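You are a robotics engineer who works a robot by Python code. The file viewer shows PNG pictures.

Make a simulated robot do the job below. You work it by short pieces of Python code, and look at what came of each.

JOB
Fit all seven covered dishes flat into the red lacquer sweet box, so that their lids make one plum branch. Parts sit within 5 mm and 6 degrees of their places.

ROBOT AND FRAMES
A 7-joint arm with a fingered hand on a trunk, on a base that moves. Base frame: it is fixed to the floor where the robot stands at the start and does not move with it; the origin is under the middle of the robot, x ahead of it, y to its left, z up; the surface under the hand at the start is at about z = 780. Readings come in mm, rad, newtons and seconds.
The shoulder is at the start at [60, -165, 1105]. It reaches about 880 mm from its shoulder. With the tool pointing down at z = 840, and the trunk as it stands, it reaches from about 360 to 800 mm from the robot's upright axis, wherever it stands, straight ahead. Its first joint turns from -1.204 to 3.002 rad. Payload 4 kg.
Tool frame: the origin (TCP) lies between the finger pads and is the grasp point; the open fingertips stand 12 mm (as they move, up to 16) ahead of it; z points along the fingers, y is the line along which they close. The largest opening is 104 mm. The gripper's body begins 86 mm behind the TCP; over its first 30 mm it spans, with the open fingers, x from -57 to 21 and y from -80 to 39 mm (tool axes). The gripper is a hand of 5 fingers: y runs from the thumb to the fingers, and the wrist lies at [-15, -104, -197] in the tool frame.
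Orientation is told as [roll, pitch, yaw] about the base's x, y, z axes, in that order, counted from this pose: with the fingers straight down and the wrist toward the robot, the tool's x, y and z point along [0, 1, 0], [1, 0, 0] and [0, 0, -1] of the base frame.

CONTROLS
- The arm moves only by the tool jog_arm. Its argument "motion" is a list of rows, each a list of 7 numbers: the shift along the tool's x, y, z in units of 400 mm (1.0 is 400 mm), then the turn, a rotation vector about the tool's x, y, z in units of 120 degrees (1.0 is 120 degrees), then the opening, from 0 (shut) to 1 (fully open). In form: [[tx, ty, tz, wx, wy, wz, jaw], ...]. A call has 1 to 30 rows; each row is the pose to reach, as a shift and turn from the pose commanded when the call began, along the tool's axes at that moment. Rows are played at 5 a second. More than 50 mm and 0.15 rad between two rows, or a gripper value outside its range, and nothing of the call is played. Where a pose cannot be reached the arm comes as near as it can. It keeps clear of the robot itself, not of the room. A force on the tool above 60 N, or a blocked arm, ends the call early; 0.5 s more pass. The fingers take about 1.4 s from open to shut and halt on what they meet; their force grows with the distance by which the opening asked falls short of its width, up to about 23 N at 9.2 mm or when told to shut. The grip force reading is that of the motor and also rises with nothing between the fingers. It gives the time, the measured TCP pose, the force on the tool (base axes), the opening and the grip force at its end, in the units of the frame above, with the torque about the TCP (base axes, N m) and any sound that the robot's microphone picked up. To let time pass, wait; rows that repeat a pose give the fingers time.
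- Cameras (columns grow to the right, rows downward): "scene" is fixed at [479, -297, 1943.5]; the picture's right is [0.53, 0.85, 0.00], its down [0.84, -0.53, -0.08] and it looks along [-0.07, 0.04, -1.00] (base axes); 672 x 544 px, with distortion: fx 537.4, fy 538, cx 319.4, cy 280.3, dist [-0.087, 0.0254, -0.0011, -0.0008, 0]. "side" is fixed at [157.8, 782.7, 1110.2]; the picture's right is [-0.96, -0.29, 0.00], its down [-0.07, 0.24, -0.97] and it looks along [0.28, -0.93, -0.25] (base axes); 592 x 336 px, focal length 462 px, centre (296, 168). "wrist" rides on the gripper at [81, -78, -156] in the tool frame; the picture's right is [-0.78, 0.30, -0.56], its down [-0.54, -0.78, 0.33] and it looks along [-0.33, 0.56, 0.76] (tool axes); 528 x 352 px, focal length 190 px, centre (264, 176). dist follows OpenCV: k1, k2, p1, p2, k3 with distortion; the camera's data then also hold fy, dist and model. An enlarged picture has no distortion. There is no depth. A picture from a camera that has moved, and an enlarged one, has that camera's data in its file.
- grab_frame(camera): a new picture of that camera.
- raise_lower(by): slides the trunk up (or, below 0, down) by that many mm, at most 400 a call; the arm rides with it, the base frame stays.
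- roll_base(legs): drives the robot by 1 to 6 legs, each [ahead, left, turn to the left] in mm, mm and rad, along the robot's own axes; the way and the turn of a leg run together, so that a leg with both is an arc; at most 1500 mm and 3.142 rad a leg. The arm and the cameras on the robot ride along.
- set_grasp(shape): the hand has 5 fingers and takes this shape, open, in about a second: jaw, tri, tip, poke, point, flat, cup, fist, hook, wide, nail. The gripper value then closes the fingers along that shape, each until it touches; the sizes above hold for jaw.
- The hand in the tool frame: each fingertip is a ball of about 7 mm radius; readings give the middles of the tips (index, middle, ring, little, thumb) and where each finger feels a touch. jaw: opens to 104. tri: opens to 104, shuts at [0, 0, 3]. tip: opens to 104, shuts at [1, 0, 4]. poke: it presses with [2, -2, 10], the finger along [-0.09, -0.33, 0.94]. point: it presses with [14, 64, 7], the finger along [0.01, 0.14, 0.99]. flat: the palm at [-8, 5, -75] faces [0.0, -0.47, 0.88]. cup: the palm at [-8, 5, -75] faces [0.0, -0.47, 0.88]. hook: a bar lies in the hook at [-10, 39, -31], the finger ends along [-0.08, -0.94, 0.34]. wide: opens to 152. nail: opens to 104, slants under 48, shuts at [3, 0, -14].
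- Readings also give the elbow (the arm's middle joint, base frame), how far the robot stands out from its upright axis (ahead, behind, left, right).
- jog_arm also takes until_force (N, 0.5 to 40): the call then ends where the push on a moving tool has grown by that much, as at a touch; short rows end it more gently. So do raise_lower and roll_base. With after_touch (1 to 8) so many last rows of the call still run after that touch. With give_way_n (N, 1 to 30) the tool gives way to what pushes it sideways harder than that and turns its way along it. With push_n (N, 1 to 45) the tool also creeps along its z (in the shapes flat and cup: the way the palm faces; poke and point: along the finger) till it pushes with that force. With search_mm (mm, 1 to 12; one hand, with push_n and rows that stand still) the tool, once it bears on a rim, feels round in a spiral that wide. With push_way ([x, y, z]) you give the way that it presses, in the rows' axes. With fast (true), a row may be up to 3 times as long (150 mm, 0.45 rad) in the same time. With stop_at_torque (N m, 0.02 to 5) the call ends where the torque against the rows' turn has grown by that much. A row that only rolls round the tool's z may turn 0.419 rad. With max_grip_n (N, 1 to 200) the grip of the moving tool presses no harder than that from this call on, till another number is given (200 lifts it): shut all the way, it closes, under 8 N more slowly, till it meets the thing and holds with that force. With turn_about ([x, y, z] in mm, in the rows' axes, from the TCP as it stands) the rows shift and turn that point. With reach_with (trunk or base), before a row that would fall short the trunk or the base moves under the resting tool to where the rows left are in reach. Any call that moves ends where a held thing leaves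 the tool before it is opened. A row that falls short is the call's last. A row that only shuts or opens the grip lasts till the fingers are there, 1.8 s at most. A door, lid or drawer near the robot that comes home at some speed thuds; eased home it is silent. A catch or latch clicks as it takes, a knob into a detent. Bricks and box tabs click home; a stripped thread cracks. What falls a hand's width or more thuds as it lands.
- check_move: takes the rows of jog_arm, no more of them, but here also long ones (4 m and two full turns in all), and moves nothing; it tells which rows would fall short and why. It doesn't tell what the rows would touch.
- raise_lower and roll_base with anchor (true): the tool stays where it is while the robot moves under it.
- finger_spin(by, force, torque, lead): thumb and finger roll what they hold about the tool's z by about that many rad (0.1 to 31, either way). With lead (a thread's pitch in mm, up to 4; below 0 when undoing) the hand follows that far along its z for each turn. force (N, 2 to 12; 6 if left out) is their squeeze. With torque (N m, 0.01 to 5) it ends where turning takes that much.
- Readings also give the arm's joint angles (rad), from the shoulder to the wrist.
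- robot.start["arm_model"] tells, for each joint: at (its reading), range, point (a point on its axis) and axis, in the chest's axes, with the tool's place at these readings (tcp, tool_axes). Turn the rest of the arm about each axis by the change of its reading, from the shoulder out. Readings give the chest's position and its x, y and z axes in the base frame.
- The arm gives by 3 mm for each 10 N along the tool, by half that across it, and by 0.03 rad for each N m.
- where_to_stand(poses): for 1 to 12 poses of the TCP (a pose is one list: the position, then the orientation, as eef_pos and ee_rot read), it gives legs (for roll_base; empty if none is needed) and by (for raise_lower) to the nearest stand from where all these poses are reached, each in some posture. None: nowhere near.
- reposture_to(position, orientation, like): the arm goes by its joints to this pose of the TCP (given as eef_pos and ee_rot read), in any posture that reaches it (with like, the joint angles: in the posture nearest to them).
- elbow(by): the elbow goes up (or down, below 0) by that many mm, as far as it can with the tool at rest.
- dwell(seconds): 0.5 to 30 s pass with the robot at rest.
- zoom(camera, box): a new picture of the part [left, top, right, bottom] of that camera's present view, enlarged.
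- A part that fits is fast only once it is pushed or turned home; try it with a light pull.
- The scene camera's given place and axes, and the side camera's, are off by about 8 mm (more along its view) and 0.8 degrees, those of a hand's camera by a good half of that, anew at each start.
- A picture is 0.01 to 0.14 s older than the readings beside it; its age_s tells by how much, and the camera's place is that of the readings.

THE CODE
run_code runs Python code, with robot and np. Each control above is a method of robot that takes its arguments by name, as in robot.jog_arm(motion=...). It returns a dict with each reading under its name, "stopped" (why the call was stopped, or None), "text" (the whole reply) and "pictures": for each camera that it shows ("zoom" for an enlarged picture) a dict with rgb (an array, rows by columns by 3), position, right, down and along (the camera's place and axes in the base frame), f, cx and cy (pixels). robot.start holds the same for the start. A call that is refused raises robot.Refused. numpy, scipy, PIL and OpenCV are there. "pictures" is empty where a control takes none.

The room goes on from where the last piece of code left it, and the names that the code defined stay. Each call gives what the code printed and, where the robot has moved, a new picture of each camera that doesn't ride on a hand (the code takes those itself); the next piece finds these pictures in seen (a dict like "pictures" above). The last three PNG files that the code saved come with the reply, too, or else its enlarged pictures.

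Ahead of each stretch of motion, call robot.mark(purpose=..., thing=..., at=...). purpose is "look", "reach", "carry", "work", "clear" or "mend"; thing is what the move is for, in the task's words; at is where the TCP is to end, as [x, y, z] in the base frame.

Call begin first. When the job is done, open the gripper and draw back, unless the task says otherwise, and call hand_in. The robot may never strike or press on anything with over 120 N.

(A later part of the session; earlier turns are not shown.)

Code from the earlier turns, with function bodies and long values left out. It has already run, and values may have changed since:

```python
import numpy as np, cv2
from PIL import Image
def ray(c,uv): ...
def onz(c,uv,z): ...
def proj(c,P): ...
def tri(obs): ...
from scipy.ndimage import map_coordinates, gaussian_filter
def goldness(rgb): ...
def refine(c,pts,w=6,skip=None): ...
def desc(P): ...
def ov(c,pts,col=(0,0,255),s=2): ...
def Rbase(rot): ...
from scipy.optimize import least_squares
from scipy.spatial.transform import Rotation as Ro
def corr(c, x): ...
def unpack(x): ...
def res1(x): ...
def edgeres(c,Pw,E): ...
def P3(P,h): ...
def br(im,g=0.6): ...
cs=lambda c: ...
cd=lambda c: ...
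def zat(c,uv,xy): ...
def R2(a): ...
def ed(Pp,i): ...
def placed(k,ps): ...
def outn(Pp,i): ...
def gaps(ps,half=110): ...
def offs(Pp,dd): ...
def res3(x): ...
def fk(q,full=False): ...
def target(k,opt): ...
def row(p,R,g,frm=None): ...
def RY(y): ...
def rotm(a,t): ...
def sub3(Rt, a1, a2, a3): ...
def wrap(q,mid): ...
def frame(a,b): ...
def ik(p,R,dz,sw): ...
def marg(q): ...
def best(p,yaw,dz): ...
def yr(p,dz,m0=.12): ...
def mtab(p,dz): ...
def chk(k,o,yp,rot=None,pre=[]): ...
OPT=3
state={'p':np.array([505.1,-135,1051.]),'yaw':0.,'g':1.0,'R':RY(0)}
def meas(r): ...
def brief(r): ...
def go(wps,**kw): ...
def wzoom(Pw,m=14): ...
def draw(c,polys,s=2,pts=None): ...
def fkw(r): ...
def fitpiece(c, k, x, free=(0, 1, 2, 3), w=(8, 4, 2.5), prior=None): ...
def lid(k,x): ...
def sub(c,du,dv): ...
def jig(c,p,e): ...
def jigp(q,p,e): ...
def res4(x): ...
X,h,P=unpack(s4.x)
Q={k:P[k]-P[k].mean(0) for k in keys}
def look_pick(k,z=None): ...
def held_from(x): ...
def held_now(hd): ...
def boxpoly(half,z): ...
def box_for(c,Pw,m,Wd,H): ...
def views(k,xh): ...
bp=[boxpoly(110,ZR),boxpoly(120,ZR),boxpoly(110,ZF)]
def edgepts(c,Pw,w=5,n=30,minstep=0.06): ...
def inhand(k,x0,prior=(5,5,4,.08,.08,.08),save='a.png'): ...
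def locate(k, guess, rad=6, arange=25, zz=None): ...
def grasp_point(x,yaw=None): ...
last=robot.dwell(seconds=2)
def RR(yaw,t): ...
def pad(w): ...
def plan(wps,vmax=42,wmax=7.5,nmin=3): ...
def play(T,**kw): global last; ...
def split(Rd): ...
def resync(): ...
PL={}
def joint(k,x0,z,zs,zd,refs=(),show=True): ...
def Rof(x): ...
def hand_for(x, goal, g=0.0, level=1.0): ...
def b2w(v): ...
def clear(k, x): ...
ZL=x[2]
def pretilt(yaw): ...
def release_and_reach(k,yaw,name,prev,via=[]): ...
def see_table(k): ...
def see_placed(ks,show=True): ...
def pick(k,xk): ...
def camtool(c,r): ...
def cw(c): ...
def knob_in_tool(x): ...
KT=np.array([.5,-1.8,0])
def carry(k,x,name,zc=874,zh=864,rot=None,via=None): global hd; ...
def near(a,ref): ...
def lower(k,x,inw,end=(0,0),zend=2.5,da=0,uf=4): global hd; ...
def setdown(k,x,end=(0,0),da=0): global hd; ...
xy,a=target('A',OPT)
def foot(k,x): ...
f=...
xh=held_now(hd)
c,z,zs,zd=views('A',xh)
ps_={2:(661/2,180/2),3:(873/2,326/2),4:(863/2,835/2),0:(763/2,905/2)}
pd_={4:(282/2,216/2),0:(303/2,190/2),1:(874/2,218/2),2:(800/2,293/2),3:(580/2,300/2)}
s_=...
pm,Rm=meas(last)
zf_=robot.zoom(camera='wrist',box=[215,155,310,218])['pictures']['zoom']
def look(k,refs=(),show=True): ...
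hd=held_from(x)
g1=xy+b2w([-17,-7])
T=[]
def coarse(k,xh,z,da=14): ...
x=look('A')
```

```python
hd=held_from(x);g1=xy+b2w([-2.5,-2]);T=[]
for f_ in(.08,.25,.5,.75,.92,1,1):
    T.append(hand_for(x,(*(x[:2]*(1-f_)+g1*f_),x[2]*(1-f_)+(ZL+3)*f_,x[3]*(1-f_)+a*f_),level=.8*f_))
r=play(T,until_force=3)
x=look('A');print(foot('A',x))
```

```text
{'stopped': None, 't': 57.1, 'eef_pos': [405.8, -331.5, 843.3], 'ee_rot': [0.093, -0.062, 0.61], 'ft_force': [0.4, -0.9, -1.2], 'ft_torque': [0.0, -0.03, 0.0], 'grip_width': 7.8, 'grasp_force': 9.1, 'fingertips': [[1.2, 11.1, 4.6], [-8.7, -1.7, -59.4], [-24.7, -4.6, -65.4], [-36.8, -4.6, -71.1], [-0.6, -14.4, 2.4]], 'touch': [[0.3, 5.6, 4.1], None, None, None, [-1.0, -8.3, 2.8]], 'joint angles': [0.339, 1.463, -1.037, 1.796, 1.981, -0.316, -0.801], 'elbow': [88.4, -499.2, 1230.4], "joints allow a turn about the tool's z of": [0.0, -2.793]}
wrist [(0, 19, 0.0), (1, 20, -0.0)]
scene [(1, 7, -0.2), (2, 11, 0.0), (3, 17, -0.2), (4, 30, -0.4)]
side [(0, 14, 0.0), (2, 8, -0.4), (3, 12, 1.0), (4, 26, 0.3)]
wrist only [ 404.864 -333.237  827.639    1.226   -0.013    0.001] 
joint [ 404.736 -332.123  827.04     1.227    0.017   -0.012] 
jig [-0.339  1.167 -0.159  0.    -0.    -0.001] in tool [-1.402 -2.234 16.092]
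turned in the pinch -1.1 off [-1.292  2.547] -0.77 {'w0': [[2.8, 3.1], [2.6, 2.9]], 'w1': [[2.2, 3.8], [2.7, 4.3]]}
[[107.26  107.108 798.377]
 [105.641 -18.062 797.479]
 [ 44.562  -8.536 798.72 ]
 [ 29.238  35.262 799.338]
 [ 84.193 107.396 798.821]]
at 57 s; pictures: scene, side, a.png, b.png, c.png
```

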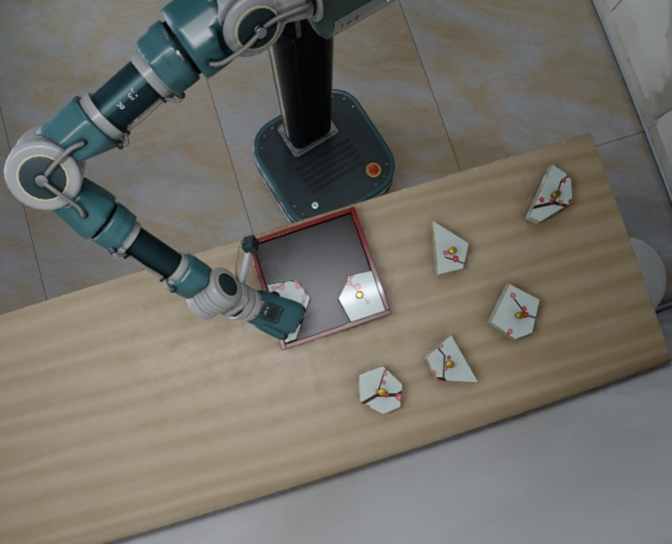

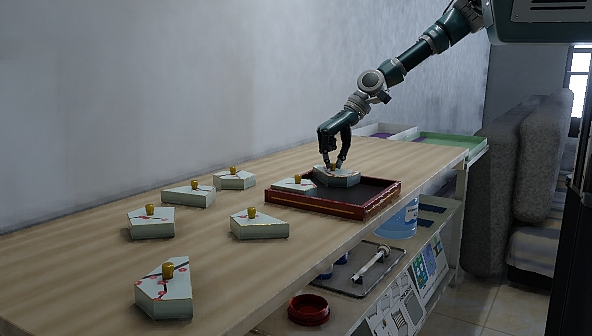

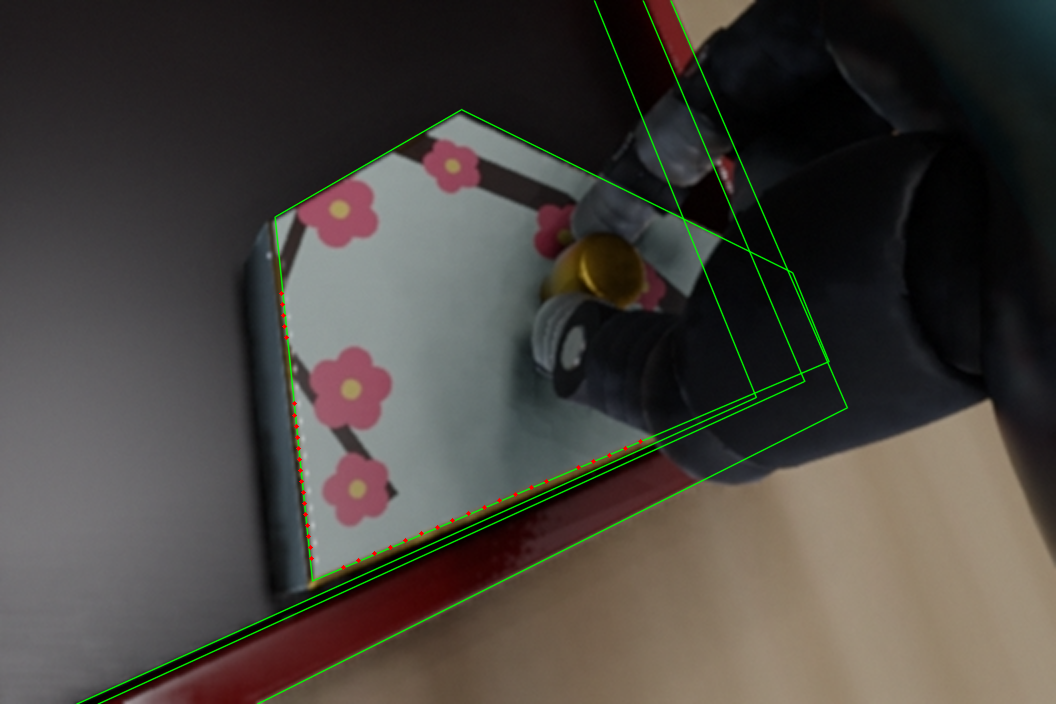

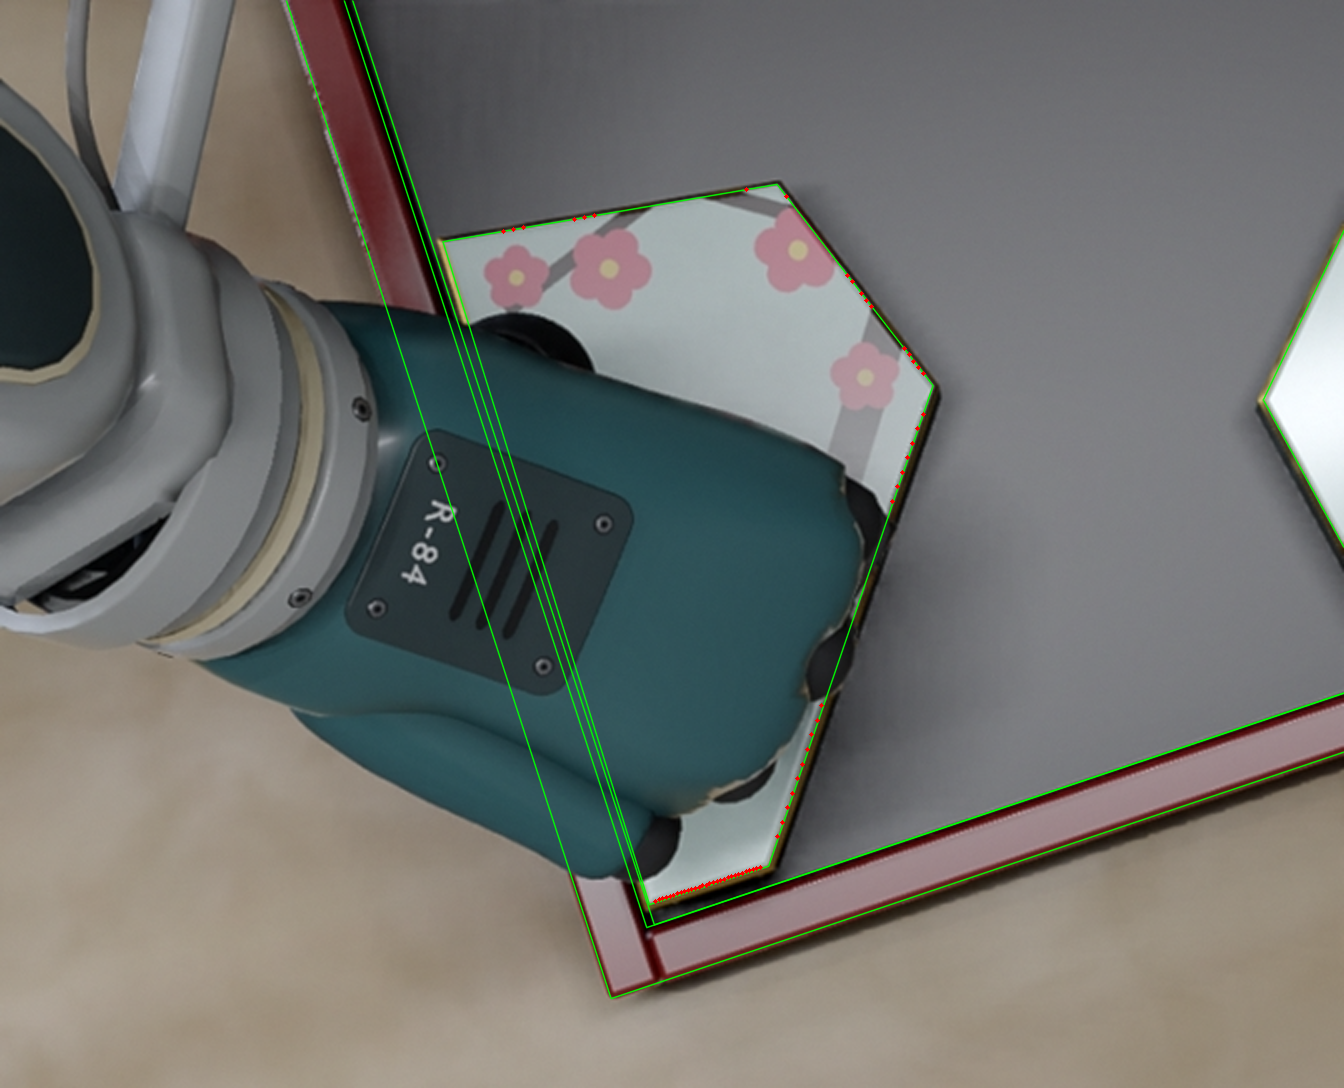

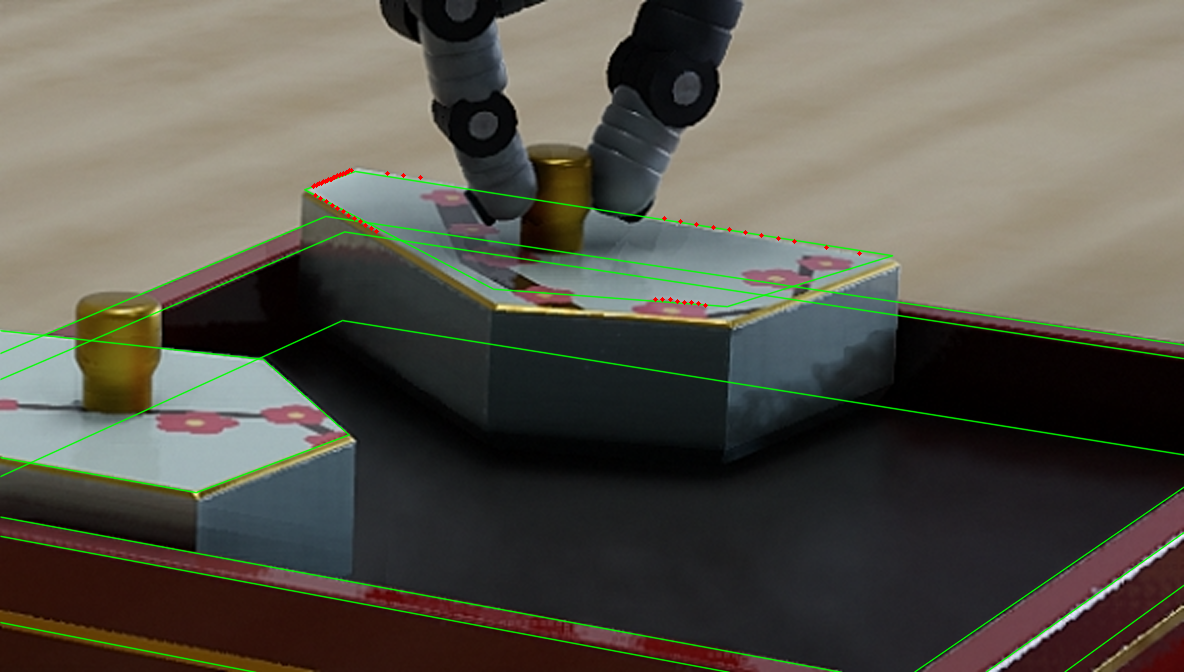

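```python
def coarse(k,xh,z,zs=None,zd=None,wide=1.):
    rs=np.random.RandomState(0);V=[cw(z),cs(zs),cd(zd)];ts=np.linspace(.06,.94,16);Q3=P3(Q[k],0)
    piv0=xh[:3]+Rof(xh)@[0,0,12]
    def grads(c,s):
        f=c['rgb'].astype(float);b=np.minimum(f[...,2],f[...,1]);gy,gx=np.gradient(gaussian_filter(b/np.percentile(b,97),s));return gx*s,gy*s
    def score(Y,G):
        Rm=Ro.from_rotvec(np.c_[Y[:,4:6],np.zeros(len(Y))]).as_matrix()@Ro.from_rotvec(np.c_[np.zeros((len(Y),2)),Y[:,3]]).as_matrix()
        L=np.einsum('nij,vj->nvi',Rm,Q3-[0,0,12])+Y[:,None,:3];tot=0
        for c,(gx,gy) in zip(V,G):
            uv=proj(c,L.reshape(-1,3)).reshape(len(Y),-1,2);e=np.roll(uv,-1,1)-uv;ln=np.linalg.norm(e,axis=2);nn=np.stack([-e[...,1],e[...,0]],-1)/ln[...,None]
            nn*=np.sign(((uv-uv.mean(1,keepdims=True))*nn).sum(2))[...,None]
            pp=(uv[:,:,None]+ts[None,None,:,None]*e[:,:,None]).round().astype(int);u=pp[...,0].clip(0,gx.shape[1]-1);v=pp[...,1].clip(0,gx.shape[0]-1)
            tot=tot+(np.clip(-(gx[v,u]*nn[...,:1]+gy[v,u]*nn[...,1:]),0,.09).mean(2)*np.sqrt(ln)).sum(1)
        return tot
    y0=np.r_[piv0,xh[3:]];sg=np.array([1.6,1.6,1.3,.07,.05,.05])*wide
    pop=y0+rs.randn(6000,6)*sg;pop[0]=y0
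    for s,sc_ in((4,.35),(3,.25),(2,.15),(1.5,.1),(1.2,.06),(1.2,.03),(1.2,0)):
        G=[grads(c,s) for c in V];S_=score(pop,G);top=pop[np.argsort(-S_)[:40]]
        pop=np.vstack([top,np.repeat(top,60,0)+rs.randn(2400,6)*sg/wide*sc_])
    y=top[0].copy();y[:3]=y[:3]-Rof(y)@[0,0,12];return y
def edgepts(c,Pw,w=5,n=30,minstep=0.06):
    f=gaussian_filter(c['rgb'].astype(float),(0.6,0.6,0))
    pts=proj(c,Pw);cen=pts.mean(0);out=[];H,Wd=f.shape[:2]
    ss=np.arange(-w-3,w+3.01,.25)
    for i in range(len(pts)):
        a,b=pts[i],pts[(i+1)%len(pts)];d=(b-a)/np.linalg.norm(b-a);nn=np.array([-d[1],d[0]])
        if nn@(a-cen)<0: nn=-nn
        Qq=[]
        for t in np.linspace(.06,.94,n):
            p=a+t*(b-a);Pp=p+ss[:,None]*nn
            if Pp.min()<1 or Pp[:,0].max()>Wd-2 or Pp[:,1].max()>H-2: continue
            r_,g_,l=[map_coordinates(f[...,ch],[Pp[:,1],Pp[:,0]],order=1) for ch in range(3)]
            v=(r_-l)/((r_+g_+l)/3+20)
            if v[:6].mean()>0.04 or l[:6].mean()<70 or (r_-g_)[:6].mean()>6: continue
            dl=-np.gradient(gaussian_filter(l,2));dl[:12]=0;dl[-12:]=0
            j=dl.argmax()
            if j<=12 or j>=len(ss)-13: continue
            if w>2.5:
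                if v[j:j+14].max()-v[:6].mean()<minstep or (r_-l)[j:j+14].max()<9: continue
            elif l[j-8]-l[j:j+10].min()<.22*l[j-8]: continue
            if abs(l[j-10]-l[:6].mean())>.2*l[:6].mean(): continue
            Qq.append(Pp[j])
        if len(Qq)<6: continue
        Qq=np.array(Qq);best_=None
        for i1 in range(0,len(Qq)-3):
            for i2 in range(i1+3,len(Qq),2):
                dd=Qq[i2]-Qq[i1];dd/=np.linalg.norm(dd)
                if abs(dd@nn)>(.12 if w>2.5 else .04): continue
                m=np.abs((Qq-Qq[i1])@[-dd[1],dd[0]])<.5
                if best_ is None or m.sum()>best_.sum(): best_=m
        if best_ is not None and best_.sum()>=6: out.append((i,Qq[best_]))
    return out
def joint(k,x0,z,zs,zd,refs=(),show=True):
    pm,Rm=meas(last);x=np.array(x0,float);e=np.zeros(6)
    for ww in(4,2.5,2):
        cz=jig(cw(z),pm,e)
        Ew=edgepts(cz,lid(k,x),w=ww);Es=edgepts(cs(zs),lid(k,x),w=ww);Ed=edgepts(cd(zd),lid(k,x),w=ww)
        Er=[(kk,zz,edgepts(jig(cw(zz),pm,e),lid(kk,PL[kk]),w=ww+(3 if ww==4 else 0))) for kk,zz in refs]
        def f(v):
            y,ee=v[:6],v[6:];L=lid(k,y)
            r=edgeres(jig(cw(z),pm,ee),L,Ew)+edgeres(cs(zs),L,Es)+edgeres(cd(zd),L,Ed)
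            for kk,zz,E in Er: r+=edgeres(jig(cw(zz),pm,ee),lid(kk,PL[kk]),E)
            r=[q/.5/np.sqrt(len(q)/2) for q in r]
            return np.concatenate(r+[ee/[1,1,1,.003,.003,.003],(y-x0)/[3,3,3,.05,.05,.05]])
        v=least_squares(f,np.r_[x,e],loss='soft_l1',x_scale=[1,1,1,.02,.02,.02,1,1,1,.005,.005,.005]).x;x,e=v[:6],v[6:]
    L=lid(k,x);ims=[]
    for nm,c,E in(('wrist',jig(cw(z),pm,e),Ew),('scene',cs(zs),Es),('side',cd(zd),Ed)):
        print(nm,[(i,len(q),round(float(v.mean()),1)) for (i,q),v in zip(E,edgeres(c,L,E))])
        im=draw(c,[L]+bp[:2]+[lid(kk,PL[kk]) for kk in PL if kk!=k],s=2)
        for i,q in E:
            for p in q: cv2.circle(im,(int(p[0]*2+.5),int(p[1]*2+.5)),2,(255,0,0),-1)
        ims.append(im)
    for kk,zz,E in Er: print('ref',kk,[(i,len(q),round(float(v.mean()),1)) for (i,q),v in zip(E,edgeres(jig(cw(zz),pm,e),lid(kk,PL[kk]),E))])
    if show:
        can=np.zeros((1088,1344+1184,3),np.uint8);can[:,:1344]=ims[1];can[:672,1344:]=ims[2][:672]
        Image.fromarray(ims[0]).save('a.png');Image.fromarray(cv2.resize(can,None,fx=.6,fy=.6,interpolation=cv2.INTER_AREA)).save('b.png')
    print('coarse',x0,'\njoint',x,'\njig',e,'in tool',Rm.T@(x[:3]-pm))
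    return x
def look(k,refs=(),show=True,wide=1.):
    xh=held_now(hd);c,z,zs,zd=views(k,xh);xc=coarse(k,xh,z,zs,zd,wide)
    rf=[(kk,wzoom(lid(kk,PL[kk]),m=8)[1]) for kk in refs]
    x=joint(k,xc,z,zs,zd,refs=rf,show=show);xy,a=target(k,OPT)
    print('turned in the pinch',round(float(np.degrees(x[3]-xh[3])),1),'off',x[:2]-xy,np.degrees((x[3]-a+np.pi)%(2*np.pi)-np.pi).round(2),clear(k,x));return x
x=look('A');print(foot('A',x))
```

```text
wrist [(0, 18, 0.1), (1, 21, 0.0), (2, 10, -0.1), (3, 18, 0.1)]
scene [(1, 21, -0.1), (2, 12, 0.2), (3, 16, 0.1), (4, 30, 0.2)]
side [(1, 16, -0.2), (2, 7, 0.9), (3, 30, -0.8), (4, 27, -0.3)]
coarse [ 405.245 -332.855  825.584    1.228   -0.029   -0.012] 
joint [ 404.543 -332.129  825.728    1.227   -0.026   -0.015] 
jig [-0.736  1.193 -1.113  0.     0.    -0.   ] in tool [-1.417 -2.477 17.396]
turned in the pinch -1.1 off [-1.485  2.541] -0.77 {'w0': [[3.0, 3.3], [2.5, 2.8]], 'w1': [[2.2, 3.7], [1.6, 3.2]]}
[[108.469 107.269 799.251]
 [106.891 -17.878 796.668]
 [ 45.813  -8.337 795.496]
 [ 30.476  35.458 796.045]
 [ 85.404 107.564 798.742]]
at 57 s; pictures: a.png, b.png
```

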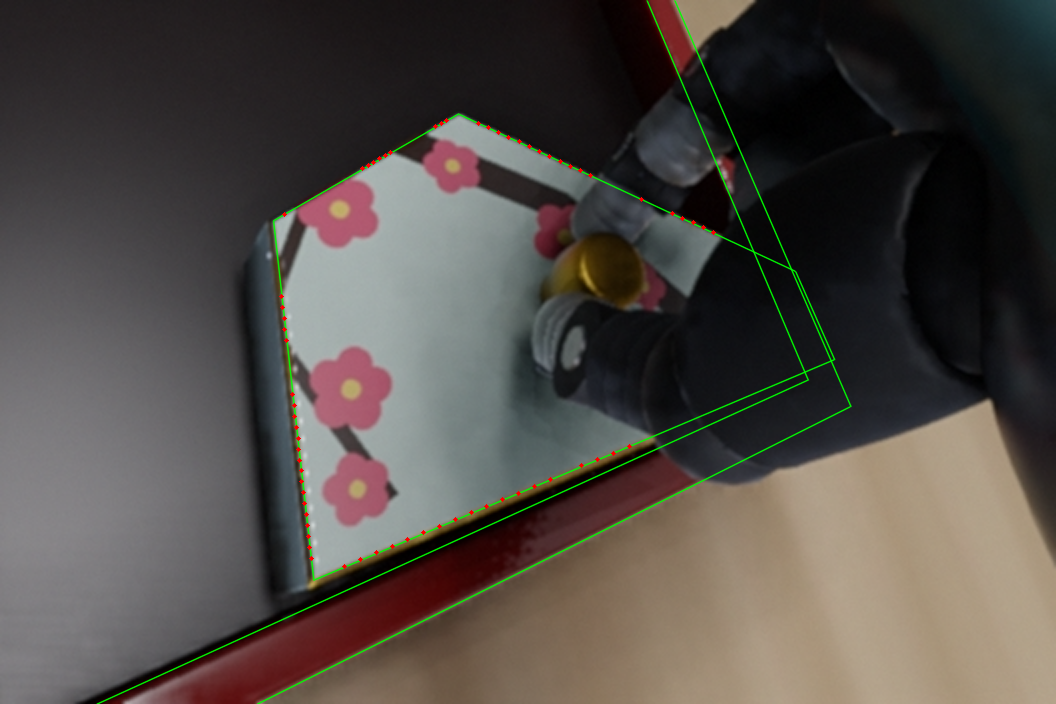

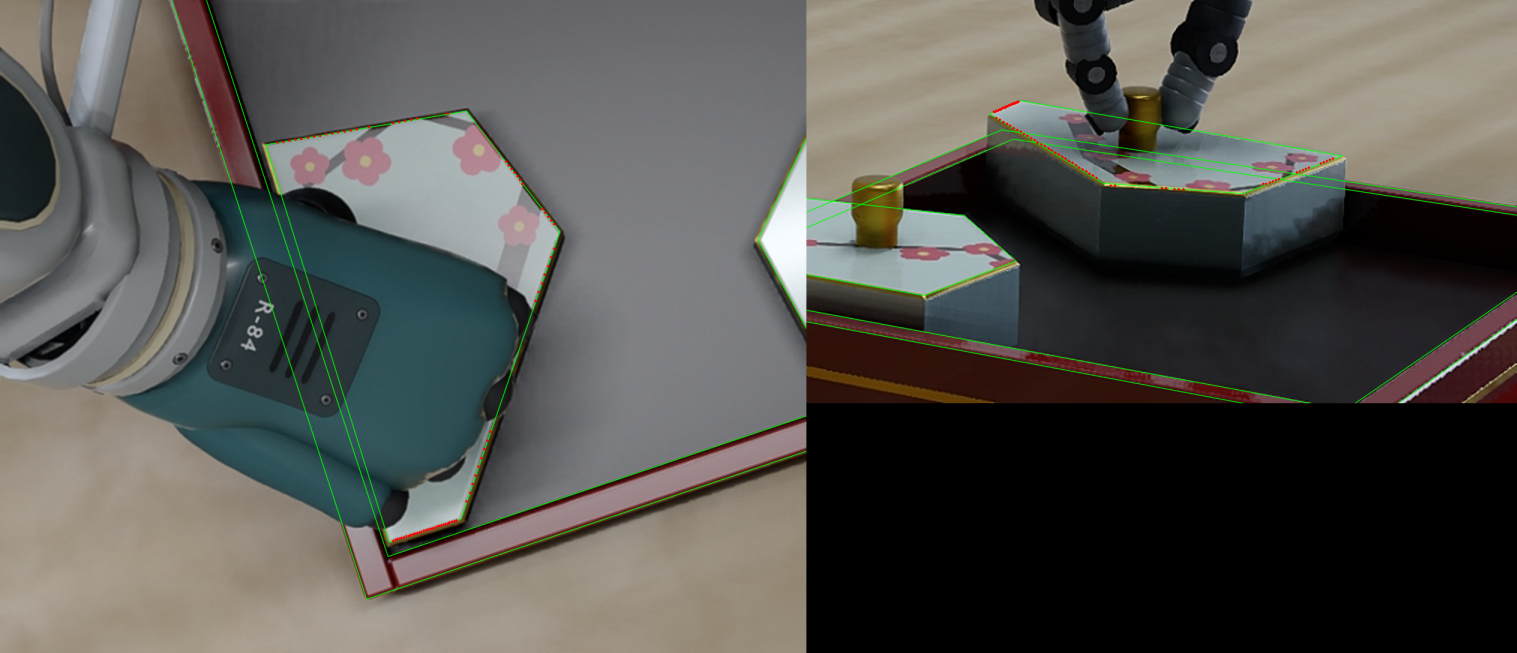

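```python
hd=held_from(x);g1=xy+b2w([.4,.4]);T=[]
for f_,zz in((.5,x[2]),(1,x[2]-.3),(1,x[2]-.8),(1,ZL+.5),(1,ZL-.7)):
    T.append(hand_for(x,(*(x[:2]*(1-f_)+g1*f_),zz,x[3]*(1-f_)+a*f_),level=.7*f_))
r=play(T,until_force=3.5)
x=look('A');print(foot('A',x))
```

```text
{'stopped': None, 't': 58.4, 'eef_pos': [407.3, -334.5, 839.3], 'ee_rot': [0.12, -0.063, 0.618], 'ft_force': [-0.2, -0.4, -1.5], 'ft_torque': [0.02, -0.02, -0.01], 'grip_width': 7.8, 'grasp_force': 9.3, 'fingertips': [[1.2, 11.1, 4.6], [-8.7, -1.7, -59.4], [-24.7, -4.6, -65.4], [-36.8, -4.6, -71.1], [-0.6, -14.4, 2.4]], 'touch': [[0.1, 6.0, 4.7], None, None, None, [-1.4, -9.5, 3.0]], 'joint angles': [0.328, 1.443, -1.012, 1.754, 2.075, -0.363, -0.892], 'elbow': [88.4, -498.2, 1222.7], "joints allow a turn about the tool's z of": [0.0, -2.793]}
wrist [(0, 19, 0.0), (1, 21, -0.0), (2, 10, -0.0), (3, 17, -0.0)]
scene [(1, 23, 0.0), (2, 13, 0.1), (3, 14, 0.1), (4, 30, 0.3)]
side [(1, 15, -0.3), (2, 7, 0.7), (3, 30, -0.7), (4, 26, -0.3)]
coarse [ 406.602 -335.651  823.071    1.24    -0.014   -0.   ] 
joint [ 406.739 -334.999  823.253    1.236   -0.005   -0.002] 
jig [ 0.233  1.014  0.374  0.    -0.    -0.   ] in tool [-1.992 -1.755 15.844]
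turned in the pinch -0.1 off [ 0.711 -0.328] -0.27 {'w0': [[0.1, 0.2], [0.1, 0.1]], 'w1': [[0.4, 0.9], [0.3, 0.8]]}
[[109.736 109.868 795.083]
 [109.217 -15.315 794.729]
 [ 48.046  -6.316 794.466]
 [ 32.336  37.349 794.514]
 [ 86.664 109.957 794.974]]
at 58 s; pictures: scene, side, a.png, b.png
```

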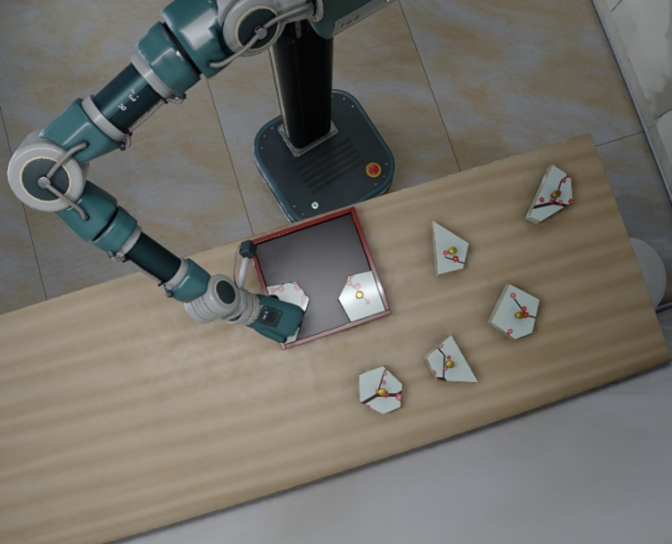

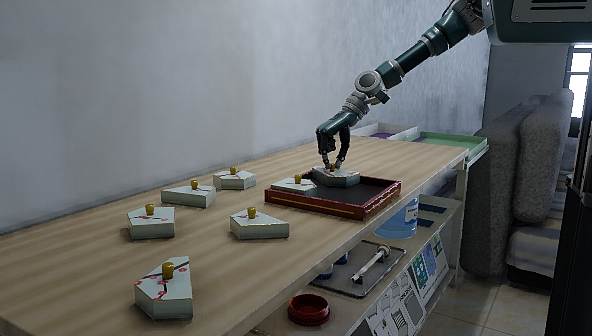

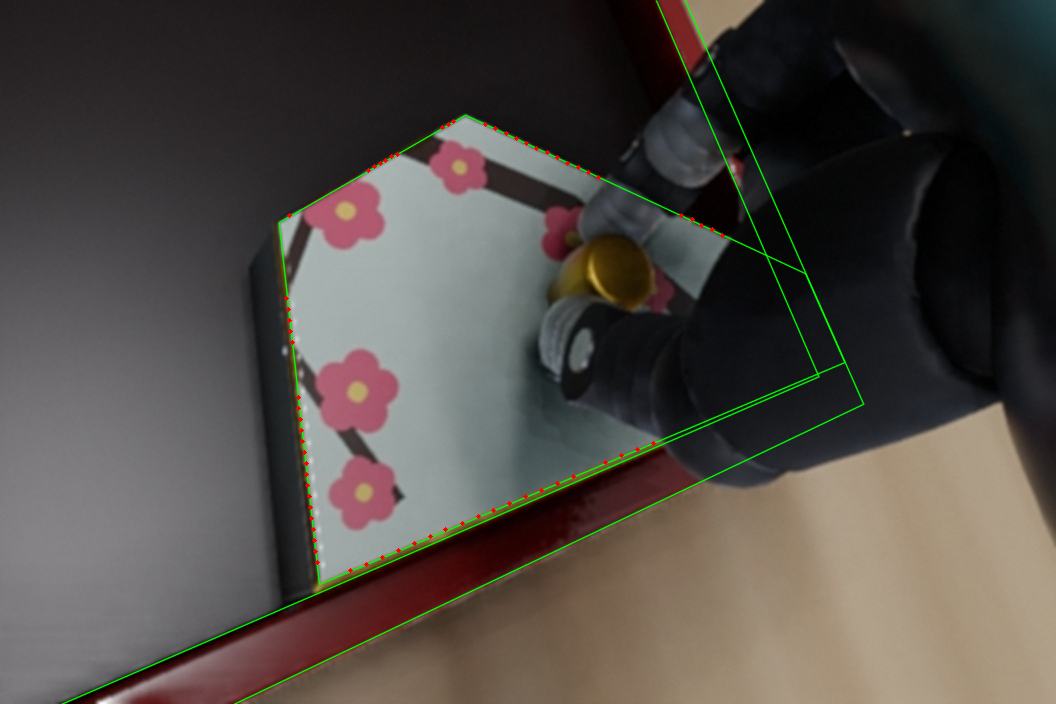

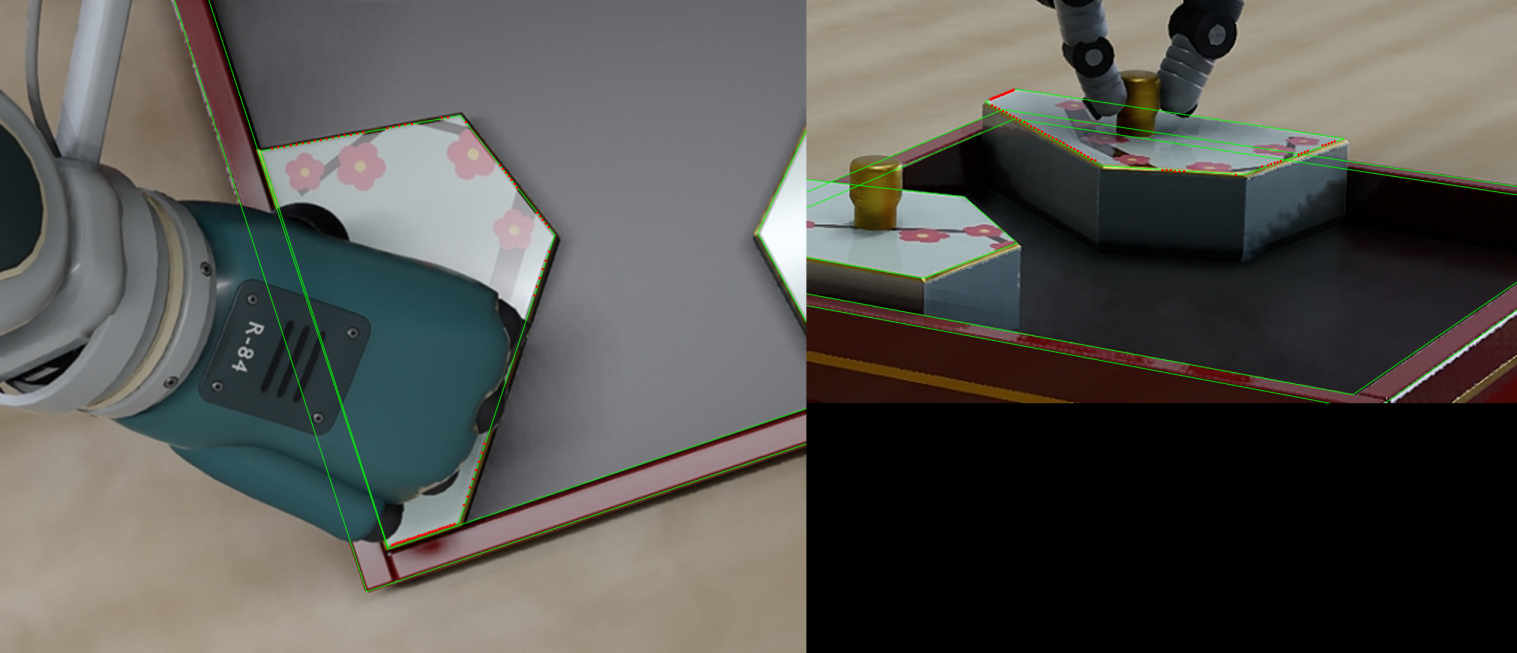

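```python
PL['A']=x.copy();PL['A'][2]=ZL;PL['A'][4:]=0
cur=state
for yy in(15,25): print(yy,chk('F',OPT,yy))
GF=10.5
def release_and_reach(k,yaw,name,prev,via=[],dz=0):
    state['p']=meas(last)[0];s=state['p'].copy();y=state['yaw'];t=state['t'].copy()
    robot.mark(purpose='clear',thing=prev,at=[s[0],s[1],s[2]+28])
    play([(s[0],s[1],s[2]-dz,y,.3,*t)],max_grip_n=GF)
    sk_=P[k].mean(0);robot.mark(purpose='reach',thing=name,at=[*sk_,826])
    d=sk_-s[:2];L=np.linalg.norm(d);u=d/L;pt=pretilt(yaw)
    wp=[(s[0],s[1],s[2]+20,y,.33,*t),(*(s[:2]+u*35),880,y+(yaw-y)*35/L,.36,*t)]+via+[(*(sk_-u*35),874,yaw-(yaw-y)*25/L,.36,*pt),(*sk_,848,yaw,.36,*pt)]
    T=plan(wp);print(len(T),robot.check_move(motion=[row(t[:3],RR(t[3],t[5:]),.3,state) for t in T])['text'].split('\nfingertips')[0])
    return play(T)
r=release_and_reach('F',20,'five-sided covered dish with the low twig','long covered dish with the branch end',dz=.5)
xk=see_table('F');see_placed(['A','B'])
```

```text
15 every row is in reach
25 every row is in reach
{'stopped': None, 't': 60.1, 'eef_pos': [408.3, -334.1, 838.6], 'ee_rot': [0.12, -0.063, 0.618], 'ft_force': [-0.4, -0.4, 0.5], 'ft_torque': [-0.03, 0.04, -0.01], 'grip_width': 29.9, 'grasp_force': 0.0, 'fingertips': [[0.4, 23.2, 3.8], [-8.4, -3.8, -48.0], [-24.2, -6.9, -55.8], [-36.2, -7.4, -62.0], [0.3, -24.0, 3.3]], 'joint angles': [0.328, 1.442, -1.012, 1.751, 2.073, -0.363, -0.892], 'elbow': [90.5, -501.1, 1223.0], "joints allow a turn about the tool's z of": [0.0, -2.793]}
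15 every row is in reach
{'stopped': None, 't': 63.8, 'eef_pos': [669.6, 66.6, 848.5], 'ee_rot': [-0.009, -0.032, 0.351], 'ft_force': [0.2, 0.9, 0.5], 'ft_torque': [-0.02, -0.01, 0.0], 'grip_width': 35.5, 'grasp_force': 0.1, 'fingertips': [[-0.4, 26.3, 4.5], [-8.0, -3.8, -47.0], [-25.1, -6.7, -54.8], [-36.2, -7.4, -62.0], [-0.4, -27.5, 3.2]], 'joint angles': [0.901, 0.15, -1.103, 1.08, 0.485, -0.922, 0.56], 'elbow': [331.0, -196.9, 1069.6], "joints allow a turn about the tool's z of": [1.222, -1.047]}
dish [668.442  64.537 811.025   0.     -0.002   0.001] in tool [-1.202 -2.995 37.411] [(0, 30, 0.2, 0.1), (1, 28, -0.2, 0.2), (2, 28, -0.1, 0.2), (3, 8, 0.2, 0.1), (4, 18, -0.2, 0.2)]
A [ 406.787 -334.952  822.965    1.236   -0.       0.   ] off [ 0.8 -0.3] -0.3 edges 5 4
B [ 455.457 -197.855  823.05    -0.645   -0.001    0.001] off [ 0.7 -0.3] -0.0 edges 5 5
  A {'w0': [0.1, 0.2], 'w1': [0.4, 1.0]}
  B {'w0': [-0.2, 0.2], 'w3': [0.9, 0.9]}
at 64 s; pictures: scene, side, a.png, b.png
```

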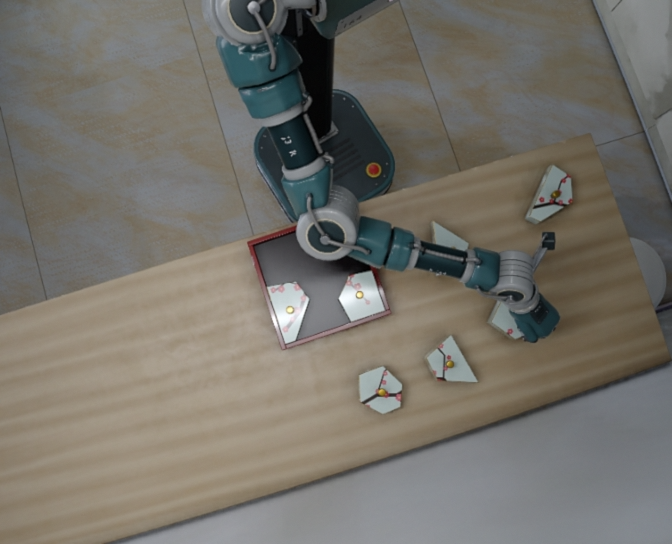

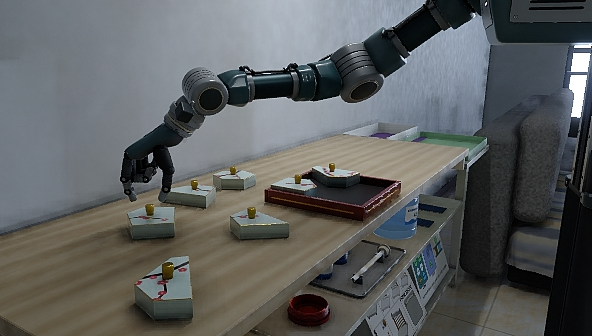

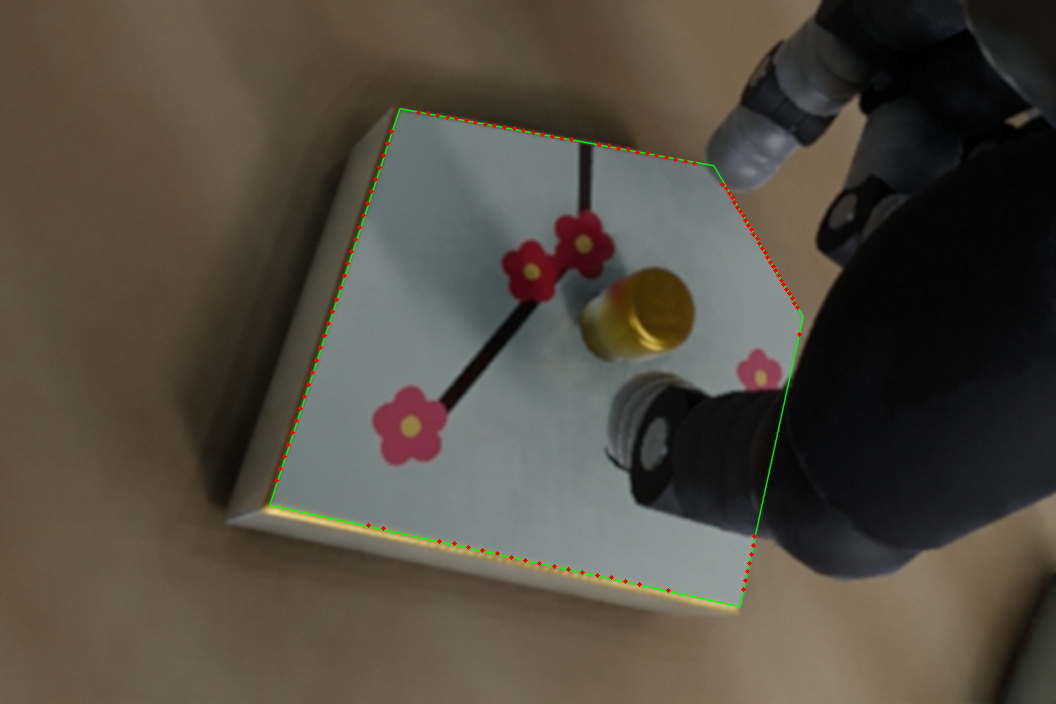

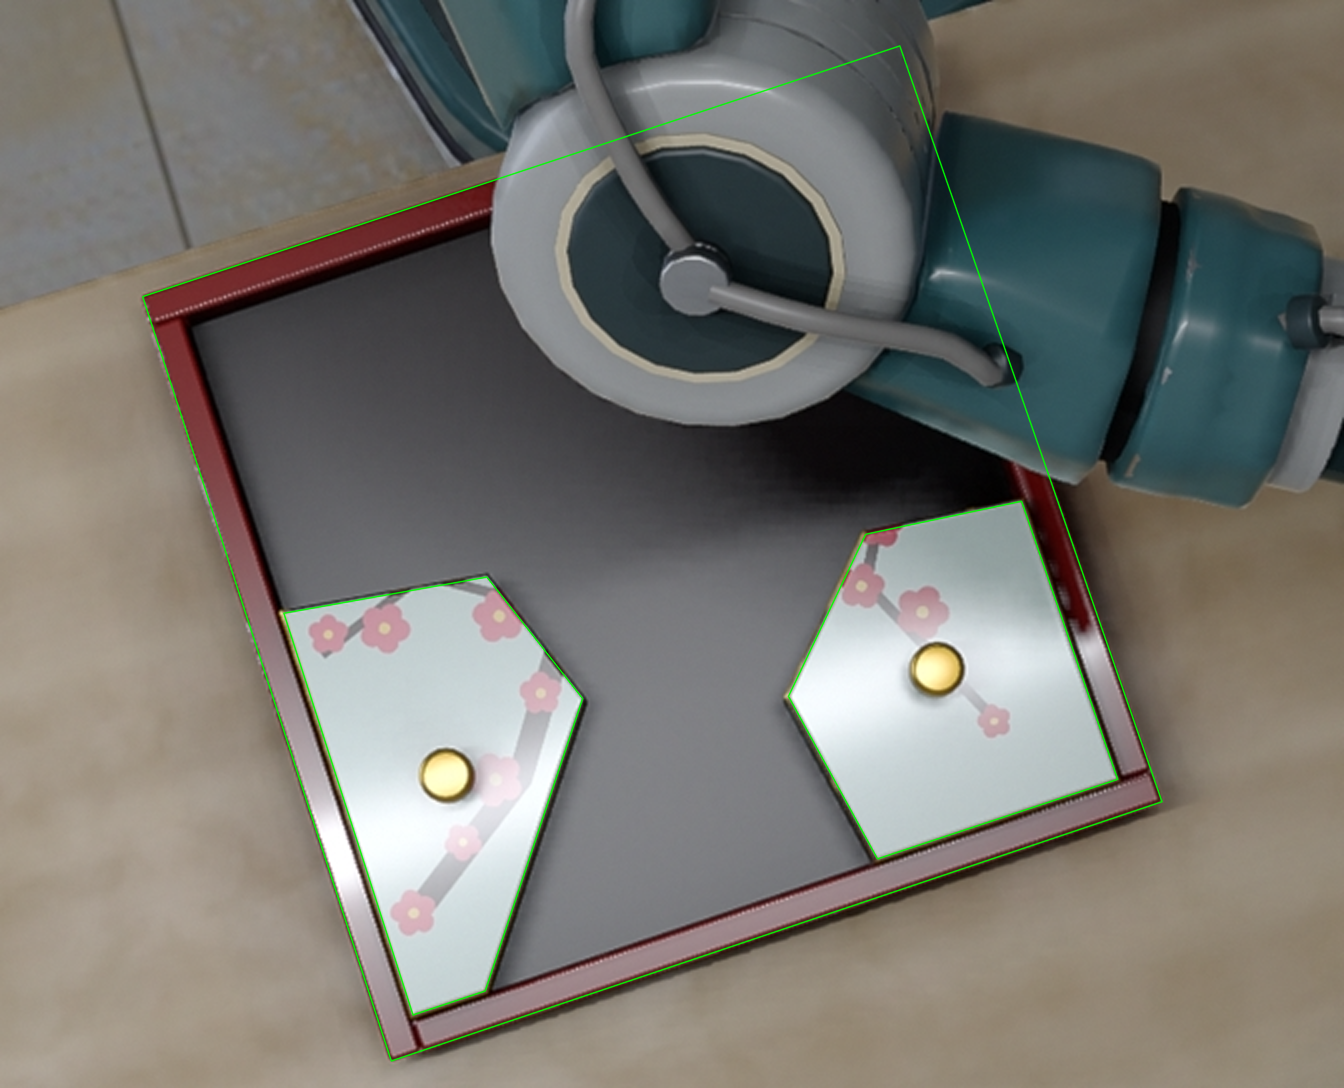

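```python
def pick(k,xk):
    c=cw(robot.grab_frame(camera='wrist')['pictures']['wrist'])
    zz=.6*xk[2]+.4*811.2;x=xk.copy();x[:3]=xk[:3]+(xk[:3]-c['position'])*(zz-xk[2])/(xk[2]-c['position'][2])
    gp=grasp_point(x);y=state['yaw'];t=state['t'].copy();s=state['p'];print('grasp at',gp)
    play([(*(s[:2]*.3+gp[:2]*.7),s[2]-4,y,.36,*t),(*gp[:2],s[2]-10,y,.33,*t),(*gp[:2],gp[2]+6,y,.3,*t),(*gp[:2],gp[2]+1.5,y,.27,*t),(*gp,y,.27,*t)])
    x=inhand(k,x,prior=(5,5,1.5,.05,.003,.003),save=None)
    v=knob_in_tool(x);d=v-[KT[0],KT[1],3.8];print('knob',v,d)
    if abs(d[0])>3 or abs(d[1])>3.5 or abs(d[2])>3: print('check first');return x,None
    d=np.where(np.abs(d)>[.6,1.2,1.2],d*.8,0);rows=[]
    if d.any(): gp=gp+state['R']@d;rows=[(*gp,y,.27,*t)]
    play(rows+[(*gp,y,0,*t)],max_grip_n=GF)
    x=inhand(k,x,prior=(5,5,1.5,.05,.005,.005));print('knob',knob_in_tool(x))
    return x,held_from(x)
DEEP=14.5
x,hd=pick('F',xk)
```

```text
grasp at [668.201  63.358 825.095]
{'stopped': None, 't': 65.9, 'eef_pos': [669.6, 63.0, 822.5], 'ee_rot': [-0.009, -0.033, 0.351], 'ft_force': [-0.2, -0.1, -0.3], 'ft_torque': [-0.02, 0.02, -0.01], 'grip_width': 28.0, 'grasp_force': 0.2, 'fingertips': [[0.5, 21.0, 4.8], [-8.1, -4.0, -46.5], [-25.1, -6.7, -54.8], [-36.1, -8.0, -61.2], [-0.2, -22.2, 2.9]], 'joint angles': [0.878, 0.133, -1.107, 1.012, 0.475, -0.855, 0.545], 'elbow': [325.2, -193.5, 1065.2], "joints allow a turn about the tool's z of": [1.222, -0.873]}
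dish [667.419  64.468 809.554   0.     -0.002   0.001] in tool [ 2.245 -1.969 12.868] [(0, 30, -0.0, 0.1), (1, 23, 0.0, 0.2), (2, 6, -0.1, 0.4), (4, 21, -0.0, 0.2)]
knob [ 2.167 -1.587  1.875] [ 1.667  0.213 -1.925]
{'stopped': None, 't': 67.6, 'eef_pos': [669.2, 65.3, 824.4], 'ee_rot': [-0.009, -0.032, 0.351], 'ft_force': [0.3, -0.3, -0.6], 'ft_torque': [-0.01, 0.02, 0.0], 'grip_width': 12.6, 'grasp_force': 10.6, 'fingertips': [[1.1, 9.9, 2.9], [-8.8, -3.1, -52.9], [-24.4, -5.8, -60.1], [-36.3, -8.1, -66.1], [-0.3, -16.2, 3.1]], 'touch': [[0.5, 4.5, 2.6], None, None, None, [0.7, -9.7, 2.7]], 'joint angles': [0.88, 0.131, -1.105, 1.016, 0.473, -0.86, 0.548], 'elbow': [329.0, -192.5, 1068.7], "joints allow a turn about the tool's z of": [1.222, -0.873]}
dish [666.726  65.275 810.144  -0.001  -0.006   0.002] in tool [ 0.955 -2.787 14.167] [(0, 30, 0.1, 0.1), (1, 26, -0.1, 0.3), (3, 7, 0.1, 0.1), (4, 22, -0.1, 0.3)]
knob [ 0.908 -2.398  3.174]
at 68 s; pictures: scene, side, a.png
```

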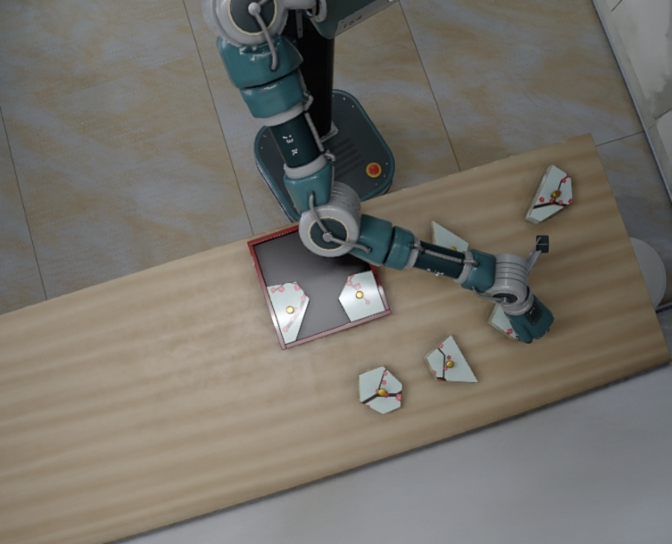

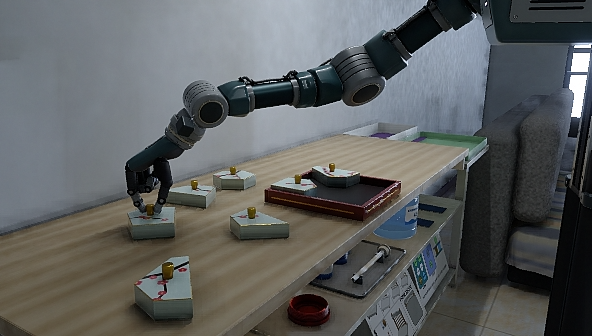

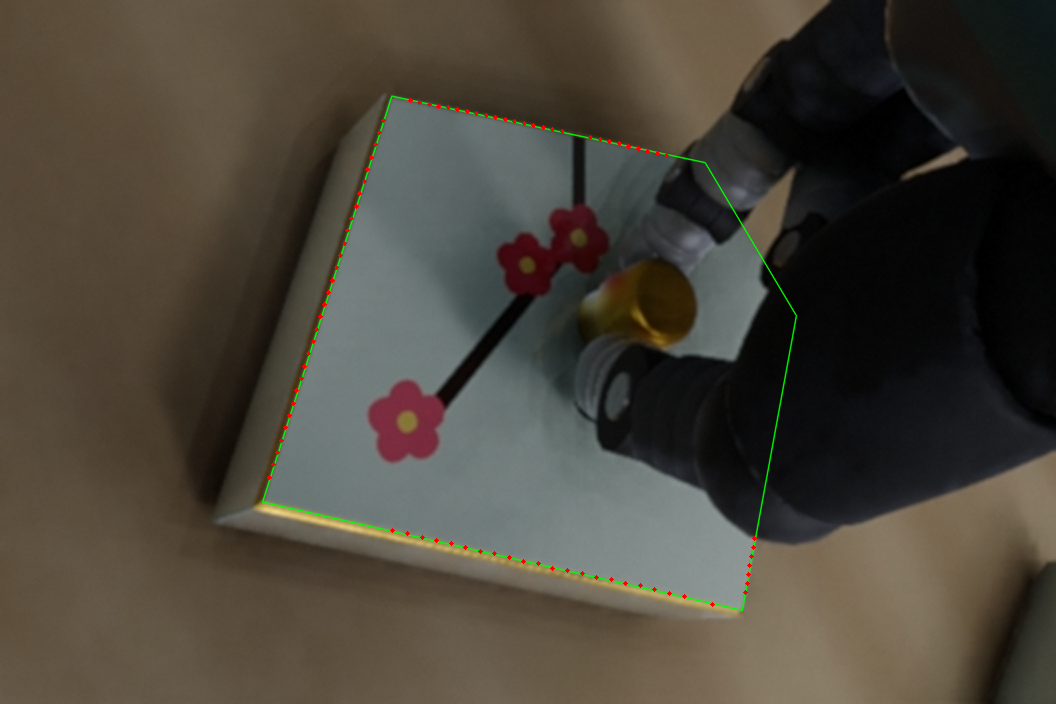

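```python
def carry(k,x,name,offp,zc=897,zh=872,rot=None,via=None):
    global hd
    hd=held_from(x);xy,a=target(k,OPT);da=np.degrees(a-x[3]) if rot is None else rot
    y=state['yaw'];yaw=y+da;s=state['p'].copy();pm,Rm=meas(last)
    t0_=state['t'].copy();t1=R2(np.radians(da))@t0_
    end=xy+b2w(offp)-R2(np.radians(da))@(x[:2]-pm[:2])+(s-pm)[:2]
    robot.mark(purpose='carry',thing=name,at=[*xy,838])
    m=s[:2]*.5+end*.5 if via is None else np.array(via,float)
    u=(m-s[:2])/np.linalg.norm(m-s[:2]);u2=(end-m)/np.linalg.norm(end-m);tt=lambda f:R2(np.radians(da*f))@t0_
    wp=[(*(s[:2]+u*2),s[2]+16,y,0,*t0_),(*(s[:2]+u*45),zc-12,y+da*.1,0,*tt(.1)),(*m,zc,y+da*.55,0,*tt(.55)),(*(end-u2*14),zc-3,y+da*.98,0,*tt(.98)),(*end,zh,yaw,0,*t1)]
    T=plan(wp,vmax=30,wmax=6)
    if len(T)>29: T=plan(wp,vmax=42,wmax=7.5)
    T=list(T)+[T[-1]]
    msg=robot.check_move(motion=[row(t[:3],RR(t[3],t[5:]),0,state) for t in T])['text'].split('\nfingertips')[0];print(len(T),msg)
    if 'every row' in msg: return play(T)
xy,a=target('F',OPT);print(clear('F',np.r_[xy+b2w([-36,4]),ZL,a,0,0]))
r=carry('F',x,'five-sided covered dish with the low twig, into the near right corner of the sweet box',(-36,4))
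x=look('F',refs=['A'])
```

```text
{'w1': [[36.8, 36.8], [36.8, 36.8]], 'w2': [[4.8, 4.9], [4.8, 4.9]], 'A': [[4.4, 4.0], [4.4, 4.0]]}
22 every row is in reach
{'stopped': None, 't': 72.9, 'eef_pos': [322.6, -263.6, 871.6], 'ee_rot': [0.0, -0.033, 1.154], 'ft_force': [-0.3, 0.2, -1.7], 'ft_torque': [0.06, -0.01, 0.03], 'grip_width': 12.2, 'grasp_force': 10.2, 'fingertips': [[0.5, 9.0, 3.9], [-8.1, -2.1, -58.3], [-25.1, -3.6, -65.1], [-37.1, -4.2, -69.7], [0.1, -15.3, 1.7]], 'touch': [[0.5, 6.2, 3.7], None, None, None, [-0.2, -8.9, 2.8]], 'joint angles': [0.44, 1.566, -1.175, 2.079, 1.918, -0.45, -1.126], 'elbow': [74.8, -506.6, 1261.9], "joints allow a turn about the tool's z of": [0.175, -2.967]}
wrist [(0, 30, -0.4), (1, 27, -0.0), (2, 11, -0.1), (4, 30, -0.1)]
scene [(0, 25, 0.1), (1, 10, 0.1), (2, 30, 0.1), (3, 9, -0.0)]
side [(1, 23, 0.5), (2, 29, -0.7), (3, 23, -0.2)]
ref A [(0, 30, 0.3), (1, 15, 0.6), (3, 26, 0.5), (4, 30, 0.0)]
coarse [ 319.979 -264.667  858.026    0.81    -0.037   -0.031] 
joint [ 320.044 -263.884  857.914    0.816   -0.025   -0.041] 
jig [-1.367  1.237  0.386 -0.     0.003  0.004] in tool [ 2.222 -1.745 13.636]
turned in the pinch 0.8 off [11.696 35.341] 0.56 {'w1': [[38.3, 37.3], [37.9, 37.0]], 'w2': [[4.6, 4.0], [5.8, 5.1]], 'A': [[5.5, 4.5], [4.3, 3.3]]}
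at 73 s; pictures: scene, side, a.png, b.png
```

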